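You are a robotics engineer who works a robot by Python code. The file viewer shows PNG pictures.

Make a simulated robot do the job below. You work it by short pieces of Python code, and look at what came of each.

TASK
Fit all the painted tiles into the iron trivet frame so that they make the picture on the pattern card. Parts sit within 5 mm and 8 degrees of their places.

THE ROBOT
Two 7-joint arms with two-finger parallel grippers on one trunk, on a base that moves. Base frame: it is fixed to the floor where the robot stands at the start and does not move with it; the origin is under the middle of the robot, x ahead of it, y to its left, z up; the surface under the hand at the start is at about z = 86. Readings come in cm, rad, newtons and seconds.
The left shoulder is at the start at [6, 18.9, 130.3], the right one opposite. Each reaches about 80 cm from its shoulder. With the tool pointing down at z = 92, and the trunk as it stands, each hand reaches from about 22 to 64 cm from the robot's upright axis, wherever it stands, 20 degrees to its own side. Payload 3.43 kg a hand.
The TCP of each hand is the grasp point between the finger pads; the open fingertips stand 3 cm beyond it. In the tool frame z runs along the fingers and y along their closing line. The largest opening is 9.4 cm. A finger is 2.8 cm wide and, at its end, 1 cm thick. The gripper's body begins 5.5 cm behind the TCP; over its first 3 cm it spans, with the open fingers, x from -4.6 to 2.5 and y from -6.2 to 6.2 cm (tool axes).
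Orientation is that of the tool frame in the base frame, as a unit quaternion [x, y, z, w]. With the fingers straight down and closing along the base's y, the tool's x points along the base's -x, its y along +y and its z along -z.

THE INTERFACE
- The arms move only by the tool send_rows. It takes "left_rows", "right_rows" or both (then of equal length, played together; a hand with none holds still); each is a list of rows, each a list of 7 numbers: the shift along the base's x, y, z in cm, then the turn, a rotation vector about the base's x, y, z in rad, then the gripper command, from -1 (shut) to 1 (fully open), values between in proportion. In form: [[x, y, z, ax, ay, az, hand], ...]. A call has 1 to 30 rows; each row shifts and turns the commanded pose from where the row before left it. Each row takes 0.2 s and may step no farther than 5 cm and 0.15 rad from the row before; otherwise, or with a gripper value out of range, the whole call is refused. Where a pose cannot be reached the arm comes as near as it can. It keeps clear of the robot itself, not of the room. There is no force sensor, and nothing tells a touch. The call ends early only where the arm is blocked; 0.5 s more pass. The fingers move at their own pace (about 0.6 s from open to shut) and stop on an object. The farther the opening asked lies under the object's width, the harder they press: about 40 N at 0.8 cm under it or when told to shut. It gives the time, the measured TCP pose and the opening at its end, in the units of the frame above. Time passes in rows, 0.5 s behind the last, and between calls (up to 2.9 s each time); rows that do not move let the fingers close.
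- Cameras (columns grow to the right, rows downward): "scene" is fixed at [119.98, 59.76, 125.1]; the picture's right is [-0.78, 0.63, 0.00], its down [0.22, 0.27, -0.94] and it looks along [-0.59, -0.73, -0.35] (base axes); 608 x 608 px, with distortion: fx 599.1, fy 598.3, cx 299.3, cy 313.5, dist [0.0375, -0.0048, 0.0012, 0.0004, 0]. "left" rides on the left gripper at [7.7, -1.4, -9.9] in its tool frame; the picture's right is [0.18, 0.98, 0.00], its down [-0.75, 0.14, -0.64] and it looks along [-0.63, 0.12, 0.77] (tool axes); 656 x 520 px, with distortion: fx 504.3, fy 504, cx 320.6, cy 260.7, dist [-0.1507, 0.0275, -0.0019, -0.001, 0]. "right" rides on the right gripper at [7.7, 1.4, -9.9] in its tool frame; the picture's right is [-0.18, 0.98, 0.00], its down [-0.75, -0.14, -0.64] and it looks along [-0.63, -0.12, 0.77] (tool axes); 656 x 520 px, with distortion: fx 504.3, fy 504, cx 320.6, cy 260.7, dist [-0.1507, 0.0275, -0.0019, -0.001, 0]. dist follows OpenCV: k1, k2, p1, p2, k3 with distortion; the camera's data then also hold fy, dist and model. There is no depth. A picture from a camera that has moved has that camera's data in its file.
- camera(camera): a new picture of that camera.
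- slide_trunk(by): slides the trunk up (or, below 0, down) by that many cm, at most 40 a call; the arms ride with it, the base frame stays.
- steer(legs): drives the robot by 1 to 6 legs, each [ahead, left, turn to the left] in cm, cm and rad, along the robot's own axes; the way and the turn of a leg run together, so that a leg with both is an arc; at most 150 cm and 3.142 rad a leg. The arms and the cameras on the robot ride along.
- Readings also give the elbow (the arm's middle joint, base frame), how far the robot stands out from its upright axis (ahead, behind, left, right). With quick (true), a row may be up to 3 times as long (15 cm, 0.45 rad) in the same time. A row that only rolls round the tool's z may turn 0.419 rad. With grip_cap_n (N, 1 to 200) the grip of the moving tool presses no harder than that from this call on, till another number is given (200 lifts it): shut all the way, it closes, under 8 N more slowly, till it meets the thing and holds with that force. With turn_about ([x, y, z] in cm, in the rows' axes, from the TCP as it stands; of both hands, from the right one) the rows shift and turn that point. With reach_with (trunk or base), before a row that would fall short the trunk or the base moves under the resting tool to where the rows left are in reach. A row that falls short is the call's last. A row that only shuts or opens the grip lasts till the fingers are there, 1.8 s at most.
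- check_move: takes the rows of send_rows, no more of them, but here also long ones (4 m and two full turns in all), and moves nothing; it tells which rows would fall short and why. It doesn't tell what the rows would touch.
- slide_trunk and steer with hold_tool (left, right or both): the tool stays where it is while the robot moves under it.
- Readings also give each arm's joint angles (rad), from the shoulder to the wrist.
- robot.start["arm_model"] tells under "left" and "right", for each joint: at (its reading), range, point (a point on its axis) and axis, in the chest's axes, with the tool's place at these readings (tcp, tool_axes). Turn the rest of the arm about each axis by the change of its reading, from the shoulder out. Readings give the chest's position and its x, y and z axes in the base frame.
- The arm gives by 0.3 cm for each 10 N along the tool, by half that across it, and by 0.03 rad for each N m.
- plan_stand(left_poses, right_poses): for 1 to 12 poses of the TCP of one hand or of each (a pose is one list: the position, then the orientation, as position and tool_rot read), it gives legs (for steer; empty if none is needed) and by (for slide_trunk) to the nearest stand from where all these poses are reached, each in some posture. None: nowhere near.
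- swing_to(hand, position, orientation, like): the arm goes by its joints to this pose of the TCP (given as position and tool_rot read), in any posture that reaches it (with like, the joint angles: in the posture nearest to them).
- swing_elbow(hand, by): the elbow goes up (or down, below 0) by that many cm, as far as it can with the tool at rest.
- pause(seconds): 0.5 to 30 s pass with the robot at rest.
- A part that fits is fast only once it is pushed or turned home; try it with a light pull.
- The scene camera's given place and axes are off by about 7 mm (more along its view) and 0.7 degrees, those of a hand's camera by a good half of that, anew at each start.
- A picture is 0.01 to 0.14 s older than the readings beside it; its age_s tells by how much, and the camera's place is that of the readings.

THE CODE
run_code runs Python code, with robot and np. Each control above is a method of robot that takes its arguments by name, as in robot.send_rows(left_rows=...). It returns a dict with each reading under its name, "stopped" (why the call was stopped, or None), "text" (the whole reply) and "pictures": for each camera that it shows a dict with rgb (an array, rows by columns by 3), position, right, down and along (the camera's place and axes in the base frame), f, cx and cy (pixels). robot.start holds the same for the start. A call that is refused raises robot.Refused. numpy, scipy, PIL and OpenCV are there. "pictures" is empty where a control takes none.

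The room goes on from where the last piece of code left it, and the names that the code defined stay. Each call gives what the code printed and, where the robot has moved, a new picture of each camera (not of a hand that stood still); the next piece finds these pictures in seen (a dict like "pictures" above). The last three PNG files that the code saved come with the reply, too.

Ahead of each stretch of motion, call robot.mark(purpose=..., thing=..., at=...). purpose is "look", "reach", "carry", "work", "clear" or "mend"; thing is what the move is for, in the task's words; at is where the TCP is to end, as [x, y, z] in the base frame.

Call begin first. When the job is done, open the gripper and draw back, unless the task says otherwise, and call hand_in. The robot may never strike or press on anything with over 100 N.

Request:
begin()

```text
The code runs in /workdir/runs/start0.
time: 0.0
left_position: [27.87, 6.8, 120.73]
left_tool_rot: [0.0, 1.0, 0.001, 0.001]
left_gripper_width: 9.38
left_joint angles: [-0.504, -0.021, 0.218, 2.318, 0.0, 0.627, 0.504]
left_elbow: [11.68, 15.73, 161.19]
right_position: [34.03, -23.5, 114.66]
right_tool_rot: [0.0, 1.0, 0.0, -0.001]
right_gripper_width: 9.39
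right_joint angles: [0.162, 0.182, 0.321, 2.194, 0.0, 0.443, -0.162]
right_elbow: [19.43, -21.02, 158.15]
trunk travel left (down, up): [-87.5, 11.5]
robot x, y, heading: [0.21, 0.11, 0.002]
stands out: [38.7, 23.0, 27.7, 29.7]
chest position: [0.08, 0.04, 130.25]
chest axes: [[1.0, 0.0, -0.0008], [0.0, 1.0, 0.0004], [0.0008, -0.0004, 1.0]]
at 0 s; pictures: scene, right, left
```

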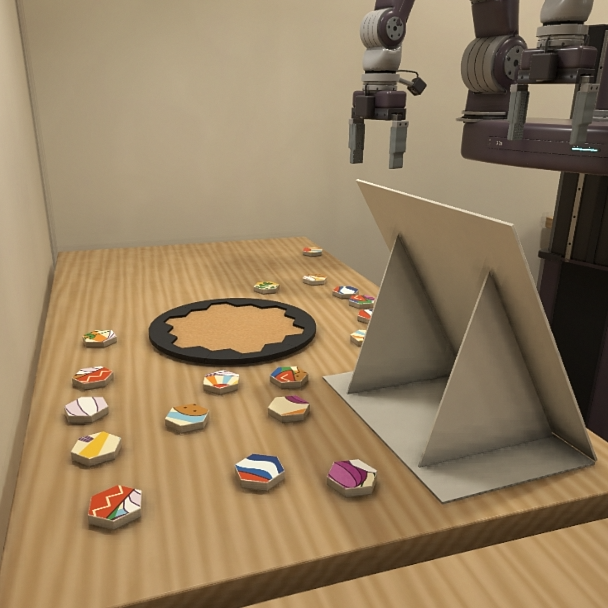

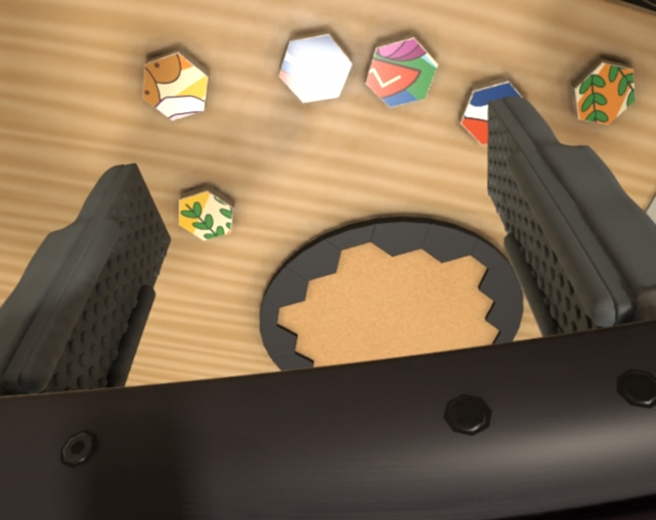

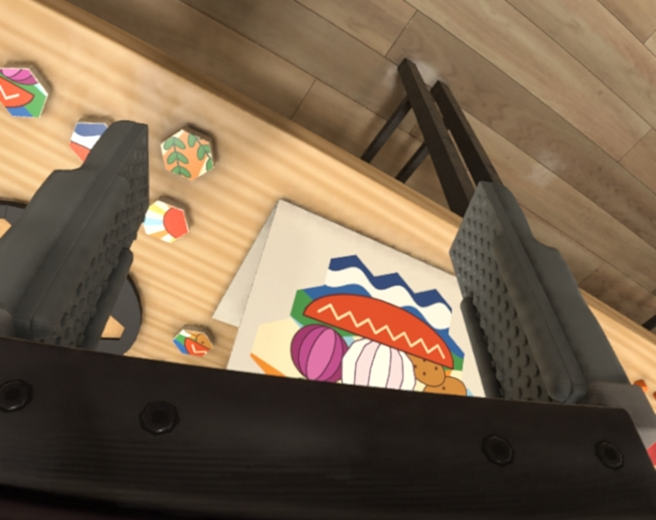

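```python
import cv2, json
from PIL import Image
print(robot.start.keys())
for k,v in robot.start['pictures'].items():
    print(k, {a:(b if a!='rgb' else b.shape) for a,b in v.items()})
print(robot.start['arm_model'])
print(robot.start['text'])
P0=robot.start['pictures']
for k in P0:
    Image.fromarray(P0[k]['rgb']).resize((P0[k]['rgb'].shape[1]*2,P0[k]['rgb'].shape[0]*2),Image.LANCZOS).save(f's0_{k}.png')
```

```text
dict_keys(['stopped', 'text', 'time', 'left_position', 'left_tool_rot', 'left_gripper_width', 'left_joint angles', 'left_elbow', 'right_position', 'right_tool_rot', 'right_gripper_width', 'right_joint angles', 'right_elbow', 'trunk travel left (down, up)', 'robot x, y, heading', 'stands out', 'chest position', 'chest axes', 'pictures', 'arm_model'])
scene {'position': array([119.98,  59.76, 125.1 ]), 'right': array([-0.7776,  0.6288,  0.    ]), 'down': array([ 0.2198,  0.2718, -0.9369]), 'along': array([-0.5892, -0.7285, -0.3496]), 'f': 599.1, 'cx': 299.3, 'cy': 313.5, 'fy': 598.3, 'dist': array([ 0.0375, -0.0048,  0.0012,  0.0004,  0.    ]), 'model': 'radial', 'age_s': 0.048, 'rgb': (608, 608, 3)}
right {'position': array([ 26.29, -21.89, 124.57]), 'right': array([ 1.836e-01,  9.830e-01, -1.000e-04]), 'down': array([ 0.7541, -0.1408,  0.6414]), 'along': array([ 0.6305, -0.1179, -0.7672]), 'f': 504.3, 'cx': 320.6, 'cy': 260.7, 'fy': 504.0, 'dist': array([-0.1507,  0.0275, -0.0019, -0.001 ,  0.    ]), 'model': 'radial', 'age_s': 0.049, 'rgb': (520, 656, 3)}
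left {'position': array([ 20.15,   5.36, 130.43]), 'right': array([-1.843e-01,  9.828e-01,  9.000e-04]), 'down': array([0.7546, 0.141 , 0.6409]), 'along': array([ 0.6299,  0.1188, -0.7676]), 'f': 504.3, 'cx': 320.6, 'cy': 260.7, 'fy': 504.0, 'dist': array([-0.1507,  0.0275, -0.0019, -0.001 ,  0.    ]), 'model': 'radial', 'age_s': 0.022, 'rgb': (520, 656, 3)}
{'left': {'at': [-0.50457, -0.02129, 0.21747, 2.31815, 0.0, 0.62745, 0.5044], 'range': [[-2.25147, 2.25147], [-0.31416, 2.70526], [-0.45379, 1.65806], [0.03491, 2.56563], [-2.86234, 2.86234], [-2.00713, 0.95993], [-3.00197, 3.00197]], 'point': [[5.9, 18.93, -9.96], [5.9, 18.94, 0.04], [5.59, 19.11, 15.91], [11.26, 15.97, 30.81], [18.17, 12.16, 25.85], [27.63, 6.93, 10.97], [27.64, 6.93, 3.97]], 'axis': [[-0.0008, 0.0004, 1.0], [0.4834, 0.8754, 0.0], [0.4834, 0.8754, 0.0], [0.4834, 0.8754, 0.0], [-0.5145, 0.2841, 0.8091], [0.4834, 0.8754, 0.0], [-0.0007, 0.0004, 1.0]], 'slides': [False, False, False, False, False, False, False], 'tcp': [27.65, 6.92, -9.53], 'tool_axes': [[-1.0, 0.0001, -0.0007], [0.0001, 1.0, -0.0004], [0.0007, -0.0004, -1.0]]}, 'right': {'at': [0.16284, 0.18221, 0.32184, 2.19423, -0.00017, 0.44331, -0.16284], 'range': [[-2.25147, 2.25147], [-0.31416, 2.70526], [-0.45379, 1.65806], [0.03491, 2.56563], [-2.86234, 2.86234], [-2.00713, 0.95993], [-3.00197, 3.00197]], 'point': [[5.9, -18.83, -9.95], [5.9, -18.83, 0.05], [8.72, -19.29, 15.67], [19.28, -21.02, 27.9], [26.04, -22.13, 21.58], [33.83, -23.42, 4.97], [33.84, -23.42, -2.03]], 'axis': [[0.0008, -0.0004, -1.0], [0.1621, 0.9868, -0.0003], [0.1621, 0.9868, -0.0003], [0.1621, 0.9868, -0.0003], [0.4239, -0.0699, -0.903], [0.162, 0.9868, -0.0003], [0.0008, -0.0005, -1.0]], 'slides': [False, False, False, False, False, False, False], 'tcp': [33.85, -23.43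, -15.53], 'tool_axes': [[-1.0, -0.0001, -0.0008], [-0.0001, 1.0, -0.0005], [0.0008, -0.0005, -1.0]]}}
time: 0.0
left_position: [27.87, 6.8, 120.73]
left_tool_rot: [0.0, 1.0, 0.001, 0.001]
left_gripper_width: 9.38
left_joint angles: [-0.504, -0.021, 0.218, 2.318, 0.0, 0.627, 0.504]
left_elbow: [11.68, 15.73, 161.19]
right_position: [34.03, -23.5, 114.66]
right_tool_rot: [0.0, 1.0, 0.0, -0.001]
right_gripper_width: 9.39
right_joint angles: [0.162, 0.182, 0.321, 2.194, 0.0, 0.443, -0.162]
right_elbow: [19.43, -21.02, 158.15]
trunk travel left (down, up): [-87.5, 11.5]
robot x, y, heading: [0.21, 0.11, 0.002]
stands out: [38.7, 23.0, 27.7, 29.7]
chest position: [0.08, 0.04, 130.25]
chest axes: [[1.0, 0.0, -0.0008], [0.0, 1.0, 0.0004], [0.0008, -0.0004, 1.0]]
at 0 s; pictures: s0_scene.png, s0_right.png, s0_left.png
```

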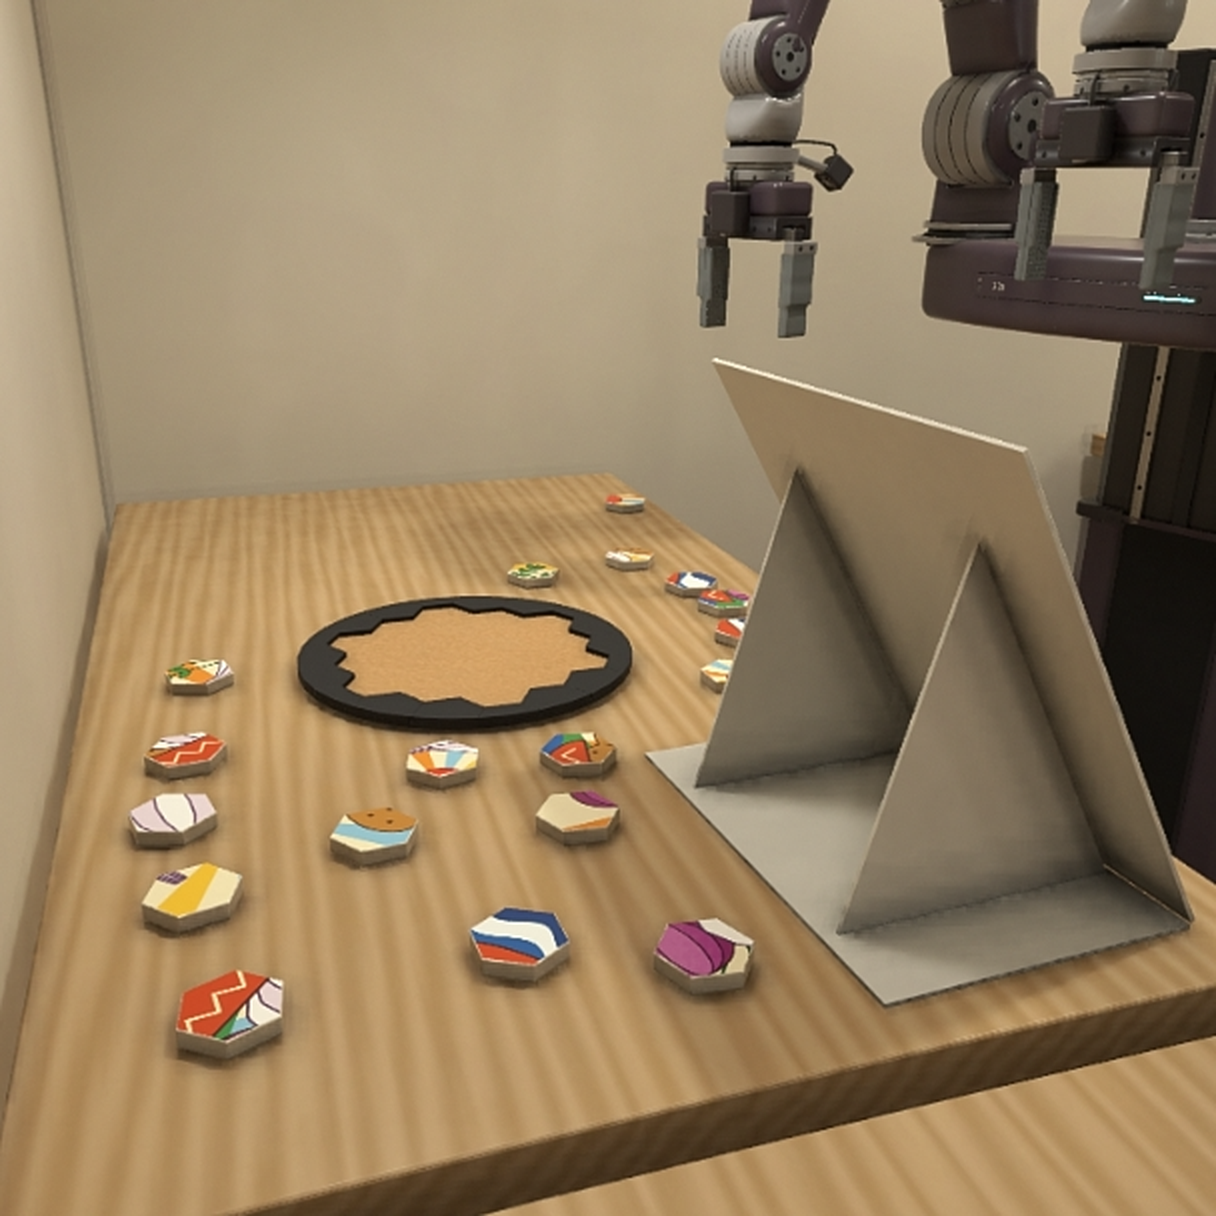

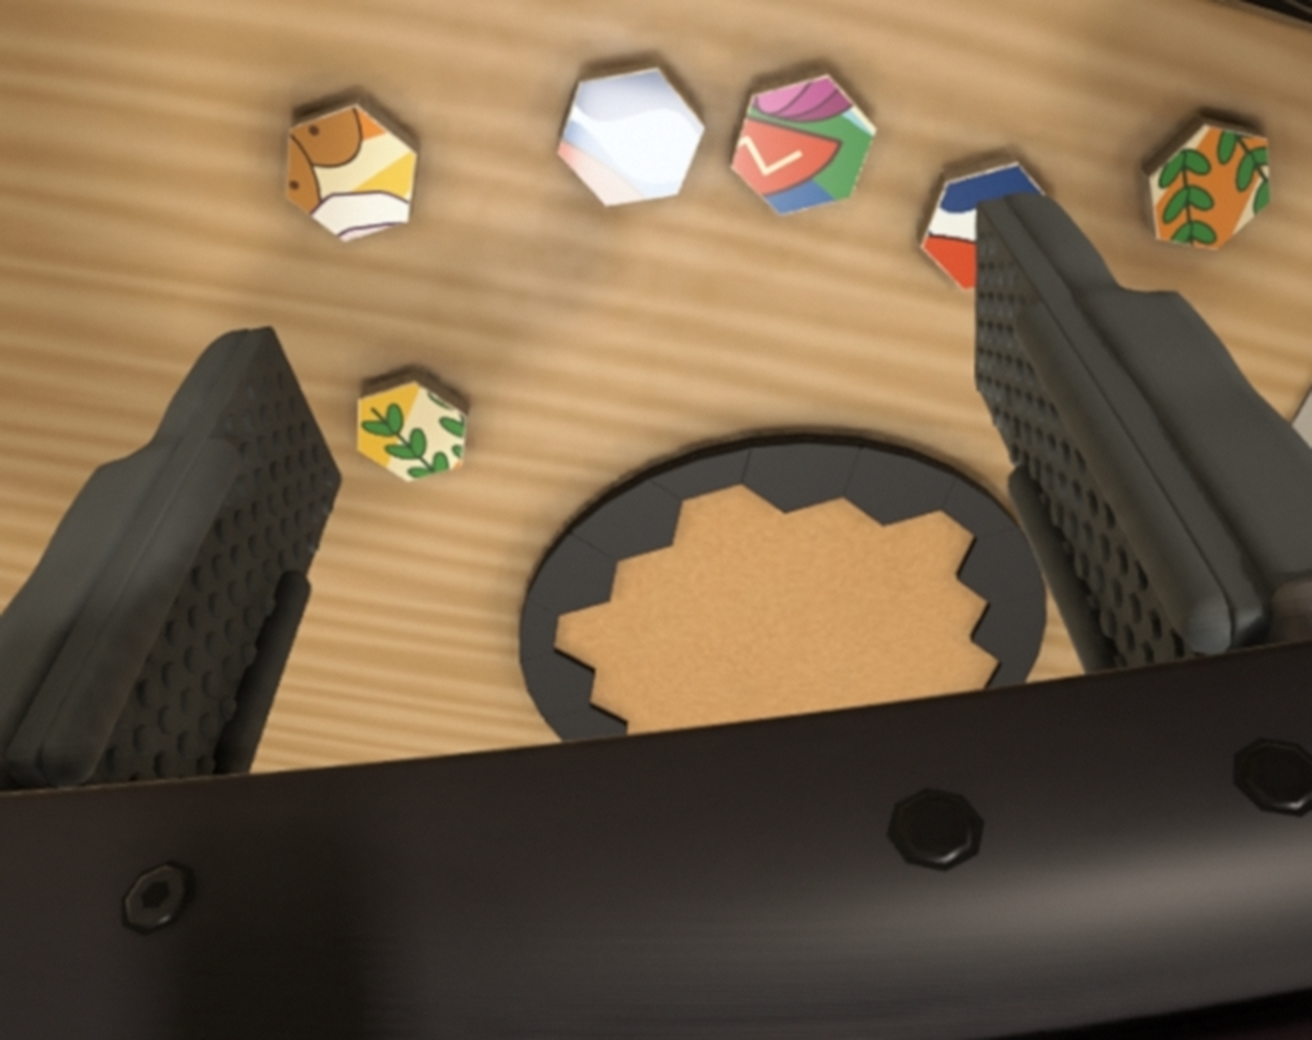

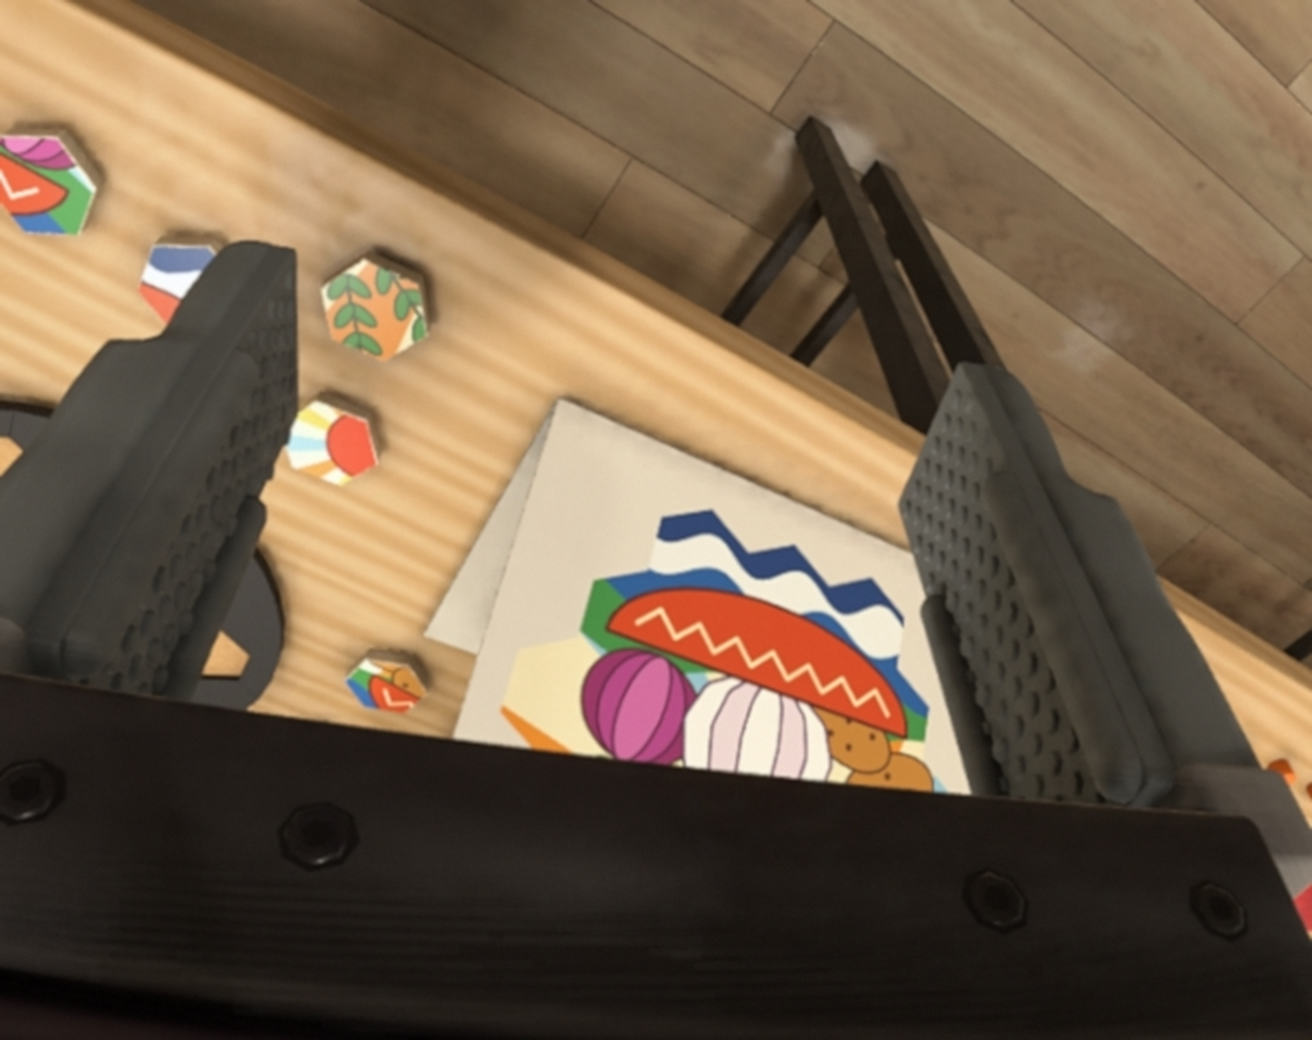

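```python
from scipy.spatial.transform import Rotation as Rot
def camR(c):
    R=np.array([c['right'],c['down'],c['along']],float)
    u,s,vt=np.linalg.svd(R); return u@vt
def camK(c): return np.array([[c['f'],0,c['cx']],[0,c['fy'],c['cy']],[0,0,1.]])
def proj(c,P):
    P=np.asarray(P,float); sh=P.shape[:-1]
    Q=(P.reshape(-1,3)-c['position'])@camR(c).T
    z=Q[:,2]; zz=np.where(z>1e-3,z,1e-3)
    x=Q[:,0]/zz; y=Q[:,1]/zz
    k1,k2,p1,p2,k3=c['dist']; r2=x*x+y*y
    d=1+k1*r2+k2*r2**2+k3*r2**3
    xd=x*d+2*p1*x*y+p2*(r2+2*x*x); yd=y*d+p1*(r2+2*y*y)+2*p2*x*y
    uv=np.stack([c['f']*xd+c['cx'],c['fy']*yd+c['cy']],-1)
    uv[(z<=1e-3)|(r2>1.5)]=-1e4
    return uv.reshape(sh+(2,))
def rays(c,uv):
    uv=np.asarray(uv,float).reshape(-1,1,2)
    n=cv2.undistortPointsIter(uv,camK(c),np.array(c['dist'],float),None,None,(cv2.TERM_CRITERIA_COUNT|cv2.TERM_CRITERIA_EPS,50,1e-10)).reshape(-1,2)
    d=np.c_[n,np.ones(len(n))]@camR(c)
    return d/np.linalg.norm(d,axis=1,keepdims=True)
def onz(c,uv,z):
    d=rays(c,uv); t=(z-c['position'][2])/d[:,2]
    return c['position']+d*t[:,None]
def tri(obs):
    A=np.zeros((3,3));b=np.zeros(3)
    for c,uv in obs:
        d=rays(c,uv)[0]; M=np.eye(3)-np.outer(d,d); A+=M; b+=M@c['position']
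    p=np.linalg.solve(A,b)
    return p,[np.linalg.norm(np.cross(p-c['position'],rays(c,uv)[0])) for c,uv in obs]
def top(c,x0,x1,y0,y1,z,s=10,grid=0):
    # picture: up=+x, left=+y
    xs=x1-(np.arange(int(round((x1-x0)*s)))+.5)/s; ys=y1-(np.arange(int(round((y1-y0)*s)))+.5)/s
    X,Y=np.meshgrid(xs,ys,indexing='ij')
    uv=proj(c,np.stack([X,Y,np.full_like(X,z)],-1)).astype(np.float32)
    im=cv2.remap(c['rgb'],uv[...,0],uv[...,1],cv2.INTER_CUBIC)
    if grid:
        for x in np.arange(np.ceil(x0/grid)*grid,x1,grid):
            r=int((x1-x)*s); cv2.line(im,(0,r),(im.shape[1],r),(0,255,255),1); cv2.putText(im,f'{x:g}',(2,r-2),0,.45,(255,255,255),1)
        for y in np.arange(np.ceil(y0/grid)*grid,y1,grid):
            r=int((y1-y)*s); cv2.line(im,(r,0),(r,im.shape[0]),(0,255,255),1); cv2.putText(im,f'{y:g}',(r+2,12),0,.45,(255,255,255),1)
    return im
def save(n,im): Image.fromarray(im).save(n)
for k in P0: save(f't_{k}.png',top(P0[k],10,110,-70,50,87,10,10))
print(tri([(P0['scene'],(265.5,286.5)),(P0['right'],(206,215))]))
print(tri([(P0['scene'],(314,278)),(P0['right'],(175,86))]))
print(tri([(P0['scene'],(289,374)),(P0['left'],(193,343))]))
print(tri([(P0['right'],(605,93)),(P0['left'],(187,156))]))
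```

```text
(array([ 50.39773093, -37.26321952,  86.5330656 ]), [np.float64(0.19261451859747375), np.float64(0.1926145185974708)])
(array([ 38.22773818, -35.87832802,  86.38167062]), [np.float64(0.22994215363150133), np.float64(0.22994215363148737)])
(array([72.46746466, -1.64710131, 87.04321622]), [np.float64(0.257507758600495), np.float64(0.2575077586004909)])
(array([43.75741309, -2.75495308, 88.70706107]), [np.float64(0.37886908810710335), np.float64(0.37886908810711206)])
at 0 s; pictures: t_scene.png, t_right.png, t_left.png
```

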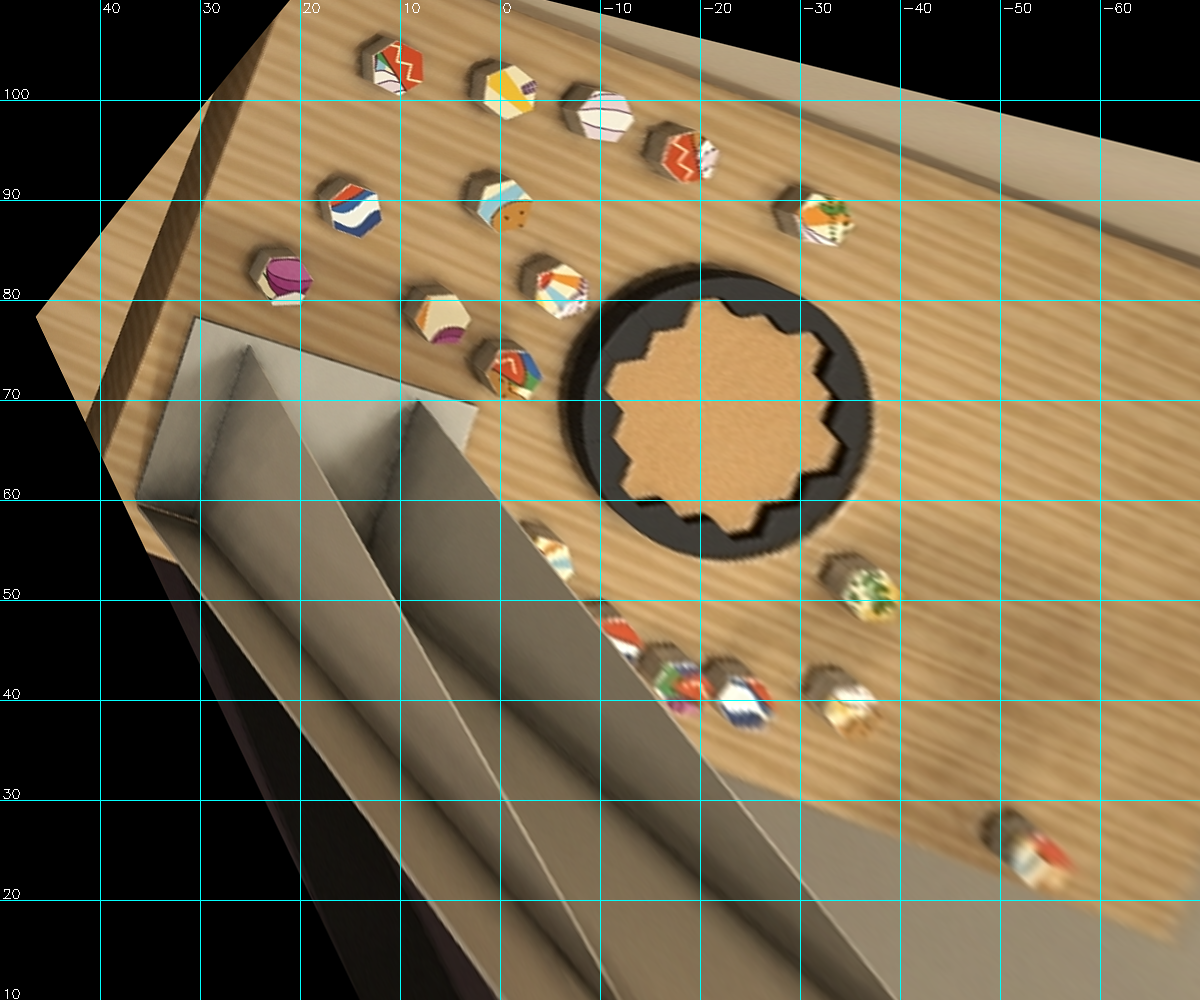

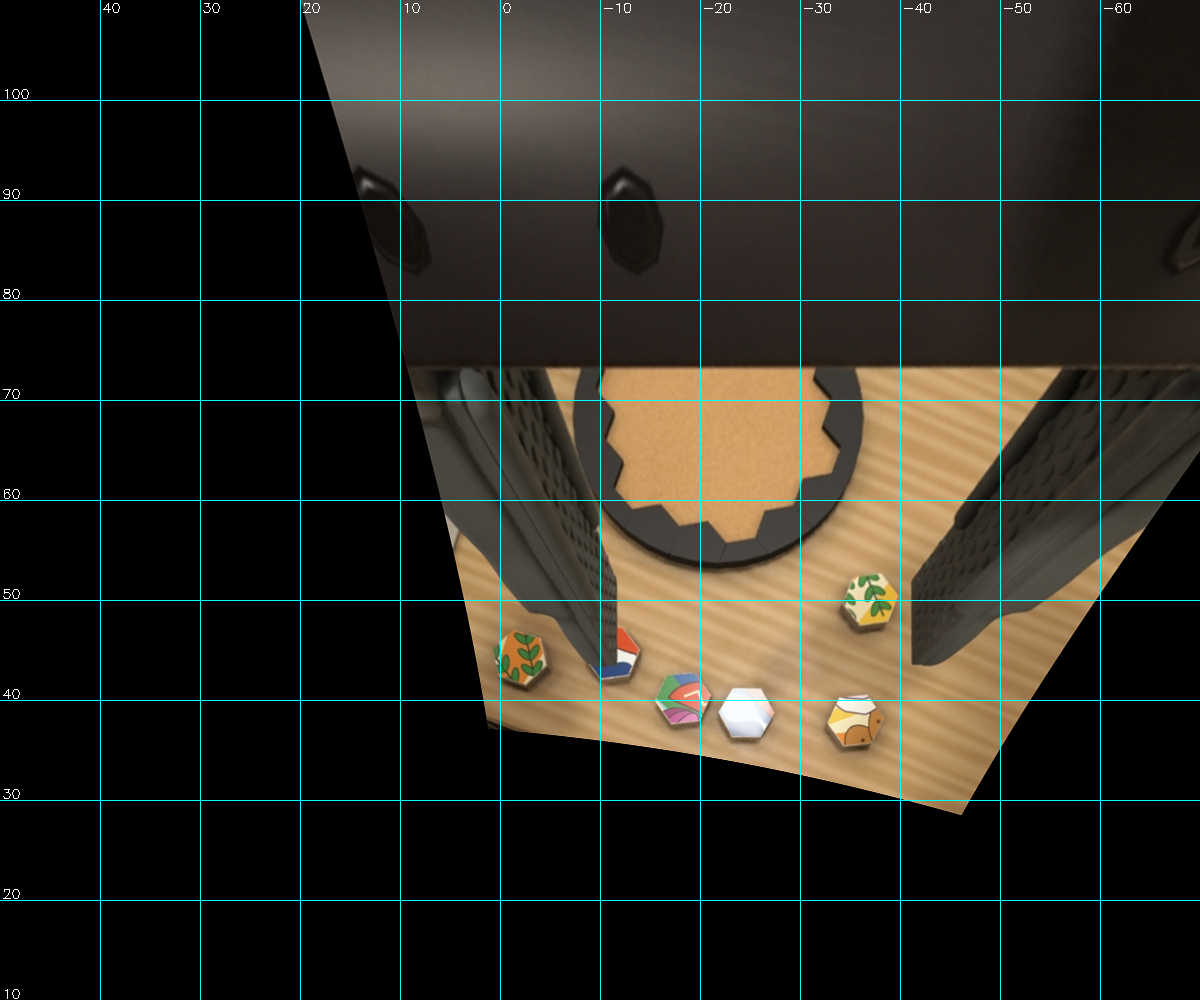

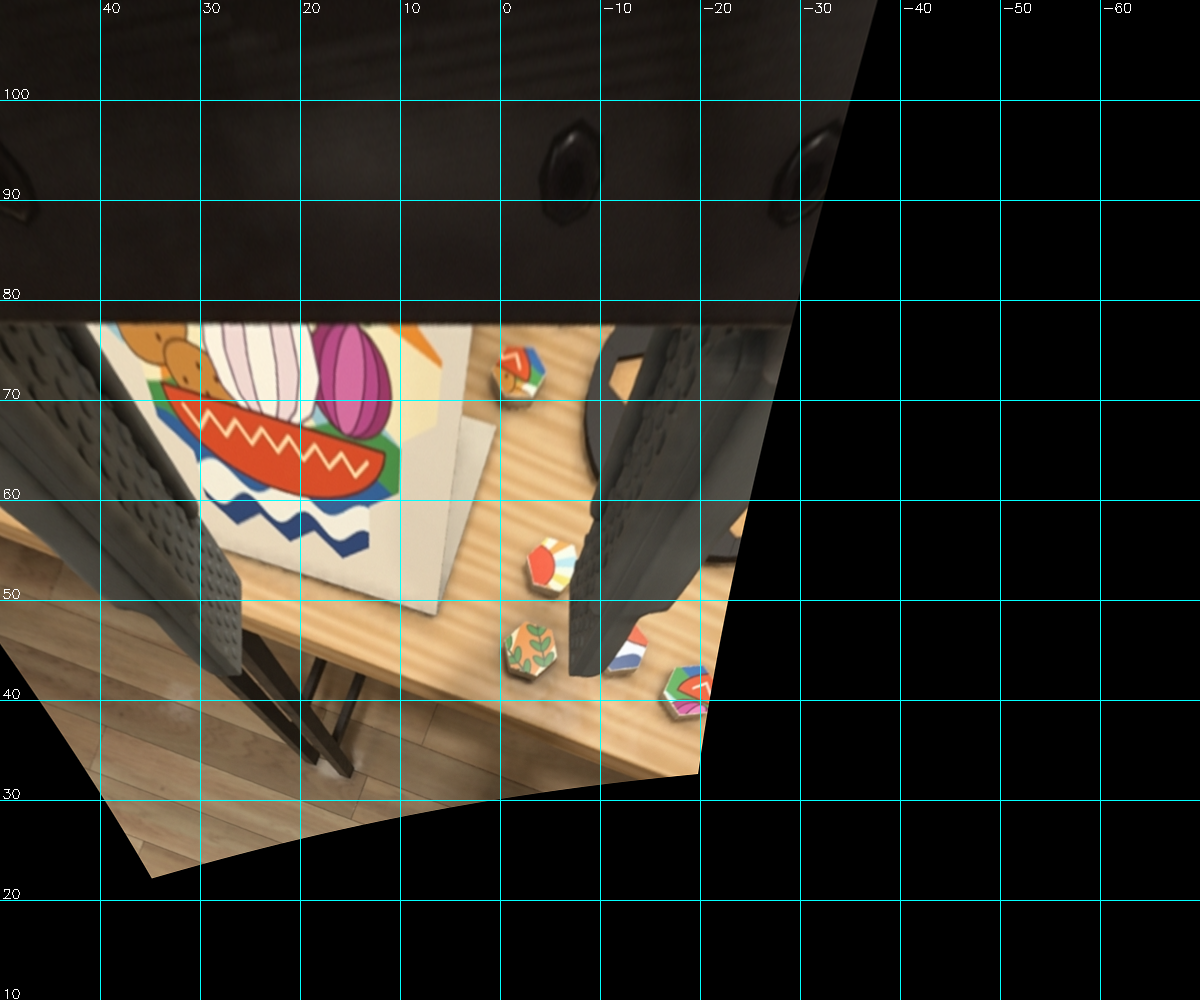

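```python
def crop(c,u0,v0,u1,v1,s=8,grid=10):
    im=c['rgb'] if isinstance(c,dict) else c
    M=np.array([[s,0,-u0*s],[0,s,-v0*s]],float)
    o=cv2.warpAffine(im,M,(int((u1-u0)*s),int((v1-v0)*s)),flags=cv2.INTER_CUBIC)
    if grid:
        for u in range(int(np.ceil(u0/grid)*grid),int(u1),grid):
            cv2.line(o,(int((u-u0)*s),0),(int((u-u0)*s),8),(0,255,255),1); cv2.putText(o,str(u),(int((u-u0)*s)+2,18),0,.35,(0,255,255),1)
        for v in range(int(np.ceil(v0/grid)*grid),int(v1),grid):
            cv2.line(o,(0,int((v-v0)*s)),(8,int((v-v0)*s)),(0,255,255),1); cv2.putText(o,str(v),(10,int((v-v0)*s)+4),0,.35,(0,255,255),1)
    return o
save('a.png',crop(P0['scene'],55,380,305,540,5))
save('b.png',crop(P0['scene'],140,275,330,400,7))
save('c.png',np.clip(crop(P0['scene'],440,0,608,460,2.5,20).astype(float)**0.6*255**0.4,0,255).astype(np.uint8))
S=P0['scene']
for uv in [(556,200),(560,180),(540,252),(543,300),(555,420),(462,125),(462,155),(600,175),(580,180),(608,200)]:
    d=rays(S,uv)[0]
    print(uv,[np.round(S['position']+d*(y-S['position'][1])/d[1],1) for y in (10,0,-10,-20)])
```

```text
(556, 200) [array([ 26.7,  10. , 108.3]), array([  7.9,   0. , 104.9]), array([-10.9, -10. , 101.6]), array([-29.6, -20. ,  98.2])]
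(560, 180) [array([ 26.4,  10. , 111.4]), array([  7.6,   0. , 108.7]), array([-11.2, -10. , 106. ]), array([-30.1, -20. , 103.2])]
(540, 252) [array([ 29.2,  10. , 100.1]), array([10.9,  0. , 95.1]), array([ -7.3, -10. ,  90.1]), array([-25.6, -20. ,  85.1])]
(543, 300) [array([25.9, 10. , 91.1]), array([ 7. ,  0. , 84.3]), array([-11.9, -10. ,  77.4]), array([-30.8, -20. ,  70.6])]
(555, 420) [array([14.4, 10. , 63.3]), array([-6.8,  0. , 50.9]), array([-28. , -10. ,  38.5]), array([-49.2, -20. ,  26.1])]
(462, 125) [array([ 52.9,  10. , 120.8]), array([ 39.4,   0. , 119.9]), array([ 26., -10., 119.]), array([ 12.5, -20. , 118.2])]
(462, 155) [array([ 52.3,  10. , 117. ]), array([ 38.7,   0. , 115.4]), array([ 25.1, -10. , 113.8]), array([ 11.5, -20. , 112.1])]
(600, 175) [array([ 13.4,  10. , 111.1]), array([ -8.1,   0. , 108.3]), array([-29.5, -10. , 105.5]), array([-50.9, -20. , 102.7])]
(580, 180) [array([ 20. ,  10. , 110.9]), array([-1.00e-01, -0.00e+00,  1.08e+02]), array([-20.2, -10. , 105.1]), array([-40.3, -20. , 102.3])]
(608, 200) [array([  8.7,  10. , 106.3]), array([-13.7,   0. , 102.5]), array([-36.1, -10. ,  98.8]), array([-58.4, -20. ,  95. ])]
at 0 s; pictures: a.png, b.png, c.png
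```

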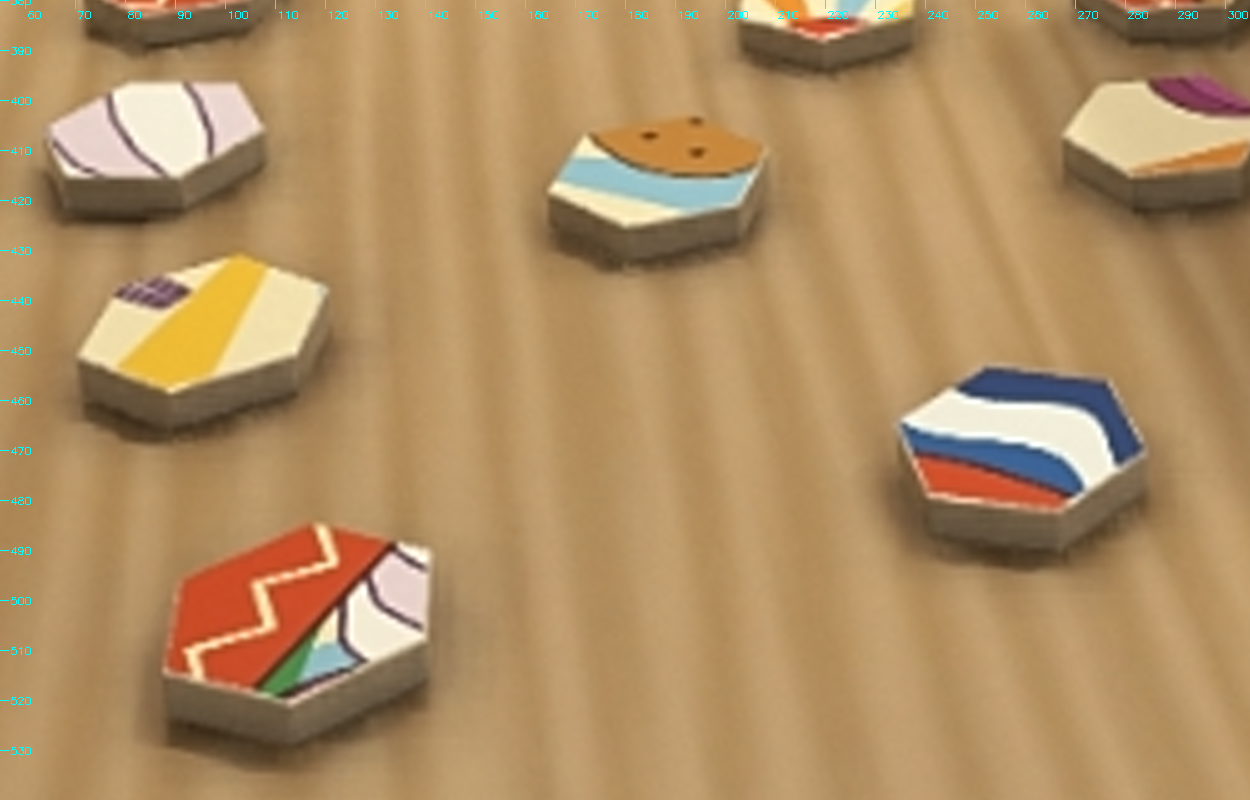

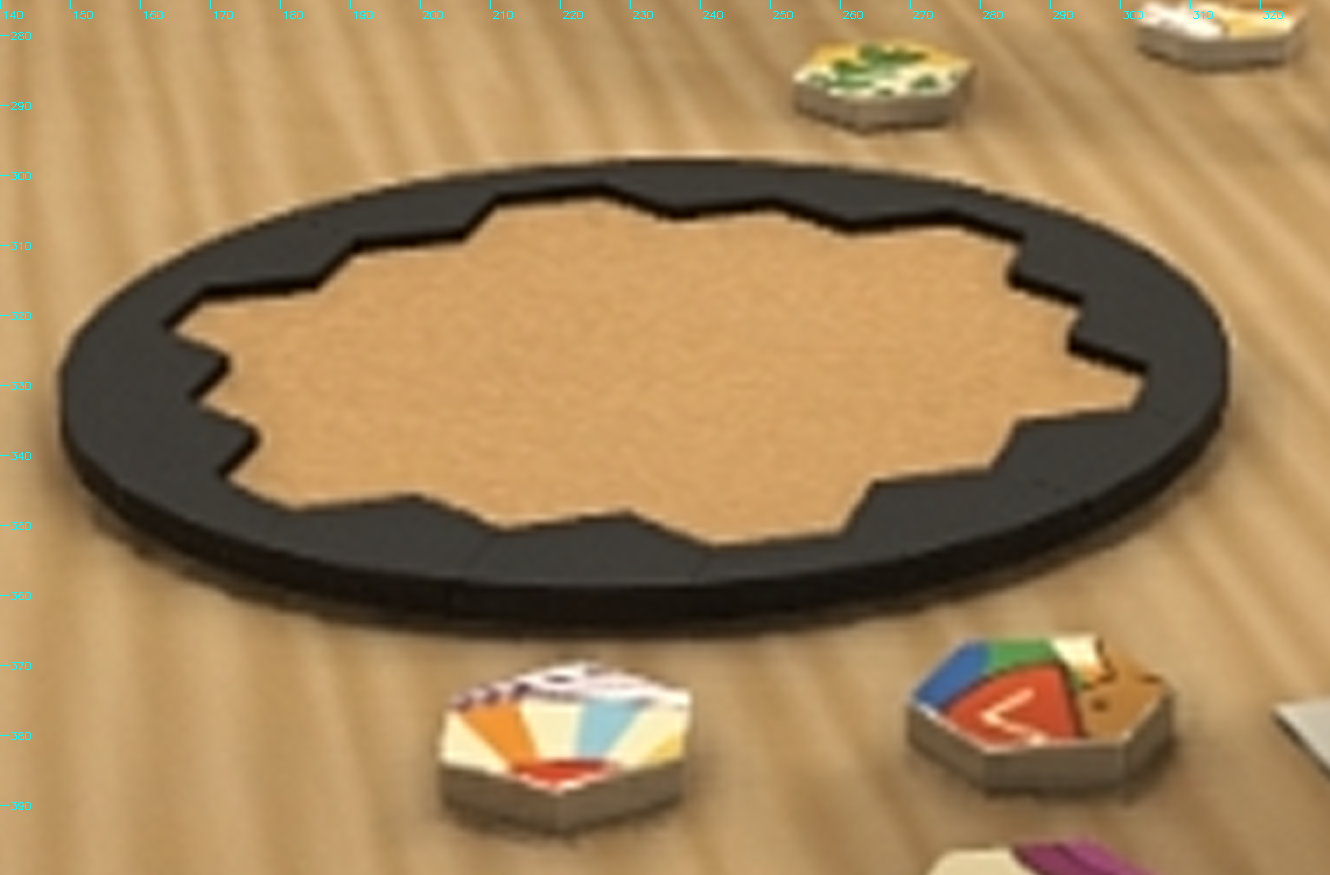

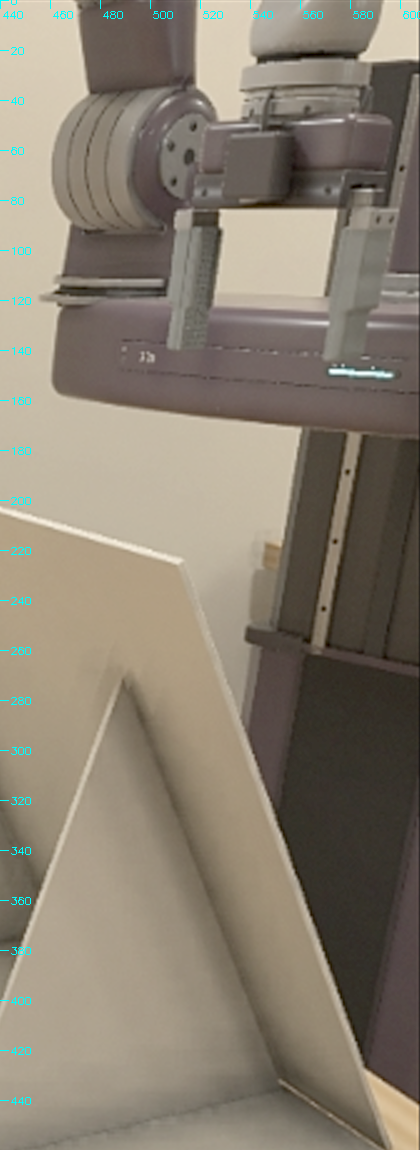

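```python
from scipy.optimize import least_squares
from scipy.ndimage import map_coordinates, gaussian_filter
def uncrop(p,u0,v0,s): return np.array(p,float)/s+[u0,v0]
t=uncrop([(316,523),(432,549),(427,636),(291,699),(164,675),(181,581)],55,380,5)
b=uncrop([(427,682),(290,745),(167,722)],55,380,5)
T=onz(S,t,87); print(T.round(2), [np.linalg.norm(T[i]-T[i+3]).round(2) for i in range(3)])
for i,j in zip((2,3,4),(0,1,2)):
    hs=np.linspace(0,2,201); print(hs[np.argmin([np.linalg.norm(proj(S,T[i]-[0,0,h])-b[j]) for h in hs])])
# frame rim heights
for a,bb in [((600,584),(600,622)),((600,182),(600,197)),((1145,363),(1145,377))]:
    A=onz(S,uncrop(a,140,275,7),87)[0]; hs=np.linspace(0,2,201); print('rim',hs[np.argmin([np.linalg.norm(proj(S,A-[0,0,h])-uncrop(bb,140,275,7)) for h in hs])])
# easel
base=onz(S,[(323,377),(444,501),(596,461)],86); print(base.round(1))
L=P0['left']; eb=onz(L,[(281,199.5),(213,317),(455,275)],86); print(eb.round(1))
def onplane(c,uv,p,n):
    d=rays(c,uv); t=((np.array(p)-c['position'])@n)/(d@n); return c['position']+d*t[:,None]
ed=base[1]-base[0]; ed/=np.linalg.norm(ed); print('edge dir',np.degrees(np.arctan2(ed[1],ed[0])))
print(onplane(S,[(357,180)],base[0],ed),onplane(S,[(513,225)],base[1],ed))
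print('table edge',onz(L,[(20,2),(292,119),(450,208),(650,335)],86).round(1), onz(S,[(307,237),(380,290),(58,252),(0,590),(120,605),(600,496)],86).round(1))
```

```text
[[101.83   7.75  87.  ]
 [100.37  10.06  87.  ]
 [101.61  12.51  87.  ]
 [104.37  12.58  87.  ]
 [105.95  10.39  87.  ]
 [104.66   7.83  87.  ]] [np.float64(5.45), np.float64(5.59), np.float64(5.58)]
1.07
1.04
1.08
rim 0.9
rim 0.44
rim 0.37
[[68.   1.  86. ]
 [76.8 29.7 86. ]
 [58.  35.8 86. ]]
[[49.2  6.6 86. ]
 [68.4  0.5 86. ]
 [55.9 28.4 86. ]]
edge dir 72.91246135009307
[[ 63.75745054   2.29460378 113.99436749]] [[ 72.63459513  30.98042335 113.9381622 ]]
table edge [[ 32.9 -18.5  86. ]
 [ 40.1   6.4  86. ]
 [ 46.9  24.5  86. ]
 [ 61.7  61.2  86. ]] [[ 13.3 -68.7  86. ]
 [ 32.2 -22.1  86. ]
 [ 73.7 -95.7  86. ]
 [114.6  13.6  86. ]
 [107.6  21.5  86. ]
 [ 63.7  39.   86. ]]
at 0 s; pictures: none, as the robot has not moved
```

```python
def rot2(a): return np.array([[np.cos(a),-np.sin(a)],[np.sin(a),np.cos(a)]])
# cells in picture coordinates (px right, py up), unit pitch, rows horizontal
CELLS=[(q+r/2,r*np.sqrt(3)/2) for r in (2,1,0,-1,-2) for q in range(-2,3) if abs(q+r)<=2]
CELLS=np.array(CELLS)
def outline_edges():
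    E=[]
    for c in CELLS:
        for k in range(6):
            n=np.array([np.cos(k*np.pi/3),np.sin(k*np.pi/3)])
            if np.min(np.linalg.norm(CELLS-(c+n),axis=1))>0.1: E.append((c+n/2,n))
    return E
OE=outline_edges(); print(len(CELLS),len(OE))
def pic2base(P,F):  # F=(x,y,theta): theta = direction of picture 'up'
    P=np.asarray(P,float); up=np.array([np.cos(F[2]),np.sin(F[2])]); rt=np.array([up[1],-up[0]])
    return np.array(F[:2])+P[...,:1]*rt+P[...,1:2]*up
def sample(im,uv):
    return np.stack([map_coordinates(im[...,k],[uv[...,1],uv[...,0]],order=1,mode='nearest') for k in range(im.shape[2])],-1)
def frame_pts(F,p,off,z,n=5):
    pts=[];nr=[];idx=[]
    for i,(m,nn) in enumerate(OE):
        tt=np.array([-nn[1],nn[0]])
        for s in np.linspace(-.2,.2,n):
            pts.append((m+tt*s)*p+nn*off); nr.append(nn); idx.append(i)
    pts=pic2base(pts,F); nr=pic2base(nr,(0,0,F[2]))
    return np.c_[pts,np.full(len(pts),z)],np.c_[nr,np.zeros(len(nr))],np.array(idx)
def find_frame_edges(c,F,p,off,z,rng=.6):
    im=c['rgb'].astype(float); P,N,idx=frame_pts(F,p,off,z)
    ts=np.linspace(-rng,rng,61); out=[]
    for k in range(len(P)):
        v=c['position']-P[k]
        if v[:2]@N[k,:2]<0.05*np.linalg.norm(v): continue   # wall seen: skip
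        uv=proj(c,P[k]+ts[:,None]*N[k])
        if uv.min()<1 or uv[:,0].max()>im.shape[1]-2 or uv[:,1].max()>im.shape[0]-2: continue
        pr=sample(im,uv); a=pr[:8].mean(0); b=pr[-8:].mean(0)
        if not(a[0]>150 and a[0]-a[2]>50 and 40<b[0]<110 and abs(b[0]-b[2])<25): continue
        g=pr[:,0]; mid=(a[0]+b[0])/2; j=np.argmax(g<mid)
        tt=ts[j-1]+(g[j-1]-mid)/(g[j-1]-g[j])*(ts[1]-ts[0])
        out.append((k,proj(c,P[k]+tt*N[k])))
    return out
def draw(c,polys,u0,v0,u1,v1,s=4,col=(0,255,0),pts=None):
    o=crop(c,u0,v0,u1,v1,s,0)
    for P in polys:
        uv=(proj(c,P)-[u0,v0])*s
        cv2.polylines(o,[np.round(uv*16).astype(np.int32)],len(P)>2,col,1,cv2.LINE_AA,4)
    if pts is not None:
        for q in pts: cv2.circle(o,tuple(np.round((np.array(q)-[u0,v0])*s).astype(int)),2,(255,0,0),-1)
    return o
def frame_polys(F,p,off,z):
    out=[]
    for m,nn in OE:
        tt=np.array([-nn[1],nn[0]]); q=pic2base([(m+tt*s)*p+nn*off for s in (-.2887,.2887)],F); out.append(np.c_[q,[z,z]])
    return out
R0=P0['right']
vs=uncrop([(683,500),(741,485),(786,513),(843,497),(884,525),(942,510),(974,538),(673,545),(617,561),(610,601),(559,614)],0,0,2)
V=onz(R0,vs,86.9); print(V.round(2)); print(np.linalg.norm(np.diff(V[:7],axis=0),axis=1).round(2), np.linalg.norm(V[5]-V[1]), np.degrees(np.arctan2(*(V[5]-V[1])[[1,0]])))
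print(robot.check_move(left_rows=[[0,0,0,0,-0.5,0,1]])['text'])
```

```text
19 30
[[ 56.3  -25.47  86.9 ]
 [ 55.91 -22.62  86.9 ]
 [ 58.02 -20.67  86.9 ]
 [ 57.53 -17.87  86.9 ]
 [ 59.68 -15.95  86.9 ]
 [ 59.25 -13.08  86.9 ]
 [ 61.4  -11.43  86.9 ]
 [ 59.04 -26.41  86.9 ]
 [ 59.58 -29.35  86.9 ]
 [ 62.28 -30.27  86.9 ]
 [ 62.73 -33.12  86.9 ]]
[2.87 2.87 2.85 2.88 2.91 2.71] 10.110516063014622 70.72173137679476
every row is in reach
at 0 s; pictures: scene
```

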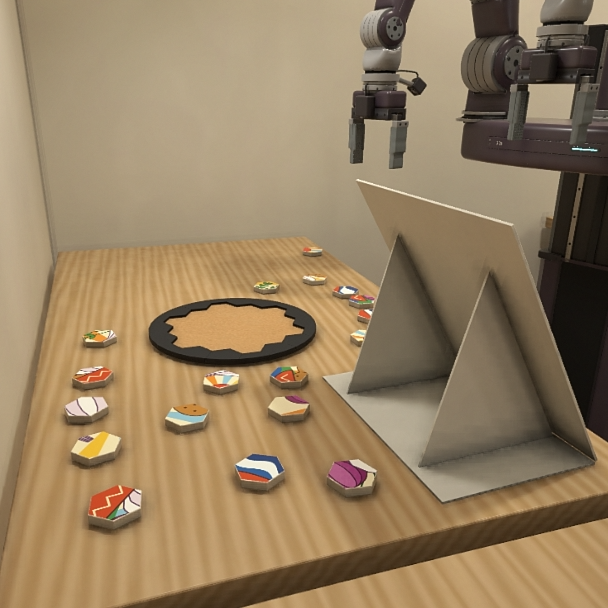

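```python
def fit_frame(c,F,p,off,z,free=(0,1,2,3),it=3):
    x=np.array([*F,p,off])
    for rng in [.9,.5,.35][-it:]:
        E=find_frame_edges(c,x[:3],x[3],x[4],z,rng)
        ks=[e[0] for e in E]; W=onz(c,[e[1] for e in E],z)
        def res(y):
            xx=x.copy(); xx[list(free)]=y
            P,N,_=frame_pts(xx[:3],xx[3],xx[4],z); return np.sum((W-P[ks])*N[ks],1)
        r=least_squares(res,x[list(free)],loss='soft_l1',f_scale=.03); x[list(free)]=r.x
    return x,len(E),np.std(res(r.x)),E
xr,n,sd,E=fit_frame(R0,(68,-21.7,np.radians(-19.3)),5,0,86.9); print(xr,np.degrees(xr[2]),n,sd)
save('a.png',draw(R0,frame_polys(xr[:3],xr[3],xr[4],86.9),250,200,540,380,4,pts=[e[1] for e in E]))
xs,n,sd,E=fit_frame(S,(68,-21.7,np.radians(-19.3)),5,0,86.9); print(xs,np.degrees(xs[2]),n,sd)
save('b.png',draw(S,frame_polys(xs[:3],xs[3],xs[4],86.9),140,285,330,375,6,pts=[e[1] for e in E]))

def hex_corners(x,y,th,w,z):  # th = direction of a flat's normal
    a=th+np.pi/6+np.arange(6)*np.pi/3; R=w/np.sqrt(3)
    return np.c_[x+R*np.cos(a),y+R*np.sin(a),np.full(6,z)]
def hex_pts(x,y,th,w,z,n=9,ext=.24):
    a=np.repeat(th+np.arange(6)*np.pi/3,n); s=np.tile(np.linspace(-ext,ext,n),6)*w
    N=np.c_[np.cos(a),np.sin(a),0*a]; Tt=np.c_[-np.sin(a),np.cos(a),0*a]
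    return np.array([x,y,z])+N*w/2+Tt*s[:,None],N
def gradmag(c,sig=.7):
    im=gaussian_filter(c['rgb'].astype(float),(sig,sig,0)); return im
def hex_score(c,im,x,y,th,w,z,d=.08):
    P,N=hex_pts(x,y,th,w,z)
    a=sample(im,proj(c,P+N*d)); b=sample(im,proj(c,P-N*d))
    return np.mean(np.minimum(np.linalg.norm(a-b,axis=1),80)**.7)
def fit_hex(c,x,y,z,th=None,w=4.8,rng=.8,im=None,freew=False):
    from scipy.optimize import minimize
    im=gradmag(c) if im is None else im
    ths=np.radians(np.arange(0,60,6)) if th is None else th+np.radians([-4,0,4])
    best=max(((hex_score(c,im,x+dx,y+dy,t,w,z,.15),x+dx,y+dy,t) for dx in np.arange(-rng,rng+.01,.2) for dy in np.arange(-rng,rng+.01,.2) for t in ths))
    x0=np.array([best[1],best[2],best[3]*3]+([w] if freew else []))
    r=minimize(lambda v:-hex_score(c,im,v[0],v[1],v[2]/3,v[3] if freew else w,z),x0,method='Nelder-Mead',options=dict(initial_simplex=np.vstack([x0,x0+np.eye(len(x0))*.1]),xatol=.003,fatol=.001))
    return np.array([r.x[0],r.x[1],r.x[2]/3,r.x[3] if freew else w,z]),-r.fun
T0={1:(103.2,10.2),2:(100.8,-.6),3:(98.4,-10.5),4:(94.3,-19),5:(88,-32.5),6:(89,14.5),7:(89.5,-.5),8:(81,-6),9:(82,21.5),10:(78.5,5.8),11:(73,-1.2),
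12:(53.5,-5),13:(44.3,-2.3),14:(44.7,-11),15:(40,-18.3),16:(38.7,-24.6),17:(38,-35.5),18:(50,-37),19:(24,-54)}
ims=gradmag(S); imr=gradmag(R0); polys=[];pr=[]
TS={};TR={}
for k in list(range(1,12))+[19]:
    TS[k],sc=fit_hex(S,*T0[k],87,im=ims,freew=k!=19); print(k,TS[k].round(2),np.degrees(TS[k][2]).round(1),round(sc,1)); polys.append(hex_corners(*TS[k]))
for k in (13,15,16,17,18):
    TR[k],sc=fit_hex(R0,*T0[k],87,im=imr,freew=True); print(k,TR[k].round(2),np.degrees(TR[k][2]).round(1),round(sc,1)); pr.append(hex_corners(*TR[k]))
save('c.png',draw(R0,pr,120,10,656,260,2.5))
```

```text
[ 68.41075863 -21.84362517  -0.34515197   5.02723581   0.        ] -19.775751393199094 65 0.011770156865392284
Traceback (most recent call last):
  File "code6", line 14, in <module>
    xs,n,sd,E=fit_frame(S,(68,-21.7,np.radians(-19.3)),5,0,86.9); print(xs,np.degrees(xs[2]),n,sd)
              ~~~~~~~~~^^^^^^^^^^^^^^^^^^^^^^^^^^^^^^^^^^^^^^^^^
  File "code6", line 6, in fit_frame
    ks=[e[0] for e in E]; W=onz(c,[e[1] for e in E],z)
                            ~~~^^^^^^^^^^^^^^^^^^^^^^^
  File "code2", line 24, in onz
    d=rays(c,uv); t=(z-c['position'][2])/d[:,2]
  File "code2", line 20, in rays
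    n=cv2.undistortPointsIter(uv,camK(c),np.array(c['dist'],float),None,None,(cv2.TERM_CRITERIA_COUNT|cv2.TERM_CRITERIA_EPS,50,1e-10)).reshape(-1,2)
      ~~~~~~~~~~~~~~~~~~~~~~~^^^^^^^^^^^^^^^^^^^^^^^^^^^^^^^^^^^^^^^^^^^^^^^^^^^^^^^^^^^^^^^^^^^^^^^^^^^^^^^^^^^^^^^^^^^^^^^^^^^^^^^^^
cv2.error: OpenCV(4.12.0) /io/opencv/modules/calib3d/src/undistort.dispatch.cpp:347: error: (-215:Assertion failed) CV_IS_MAT(_src) && CV_IS_MAT(_dst) && (_src->rows == 1 || _src->cols == 1) && (_dst->rows == 1 || _dst->cols == 1) && _src->cols + _src->rows - 1 == _dst->rows + _dst->cols - 1 && (CV_MAT_TYPE(_src->type) == CV_32FC2 || CV_MAT_TYPE(_src->type) == CV_64FC2) && (CV_MAT_TYPE(_dst->type) == CV_32FC2 || CV_MAT_TYPE(_dst->type) == CV_64FC2) in function 'cvUndistortPointsInternal'
at 0 s; pictures: a.png
```

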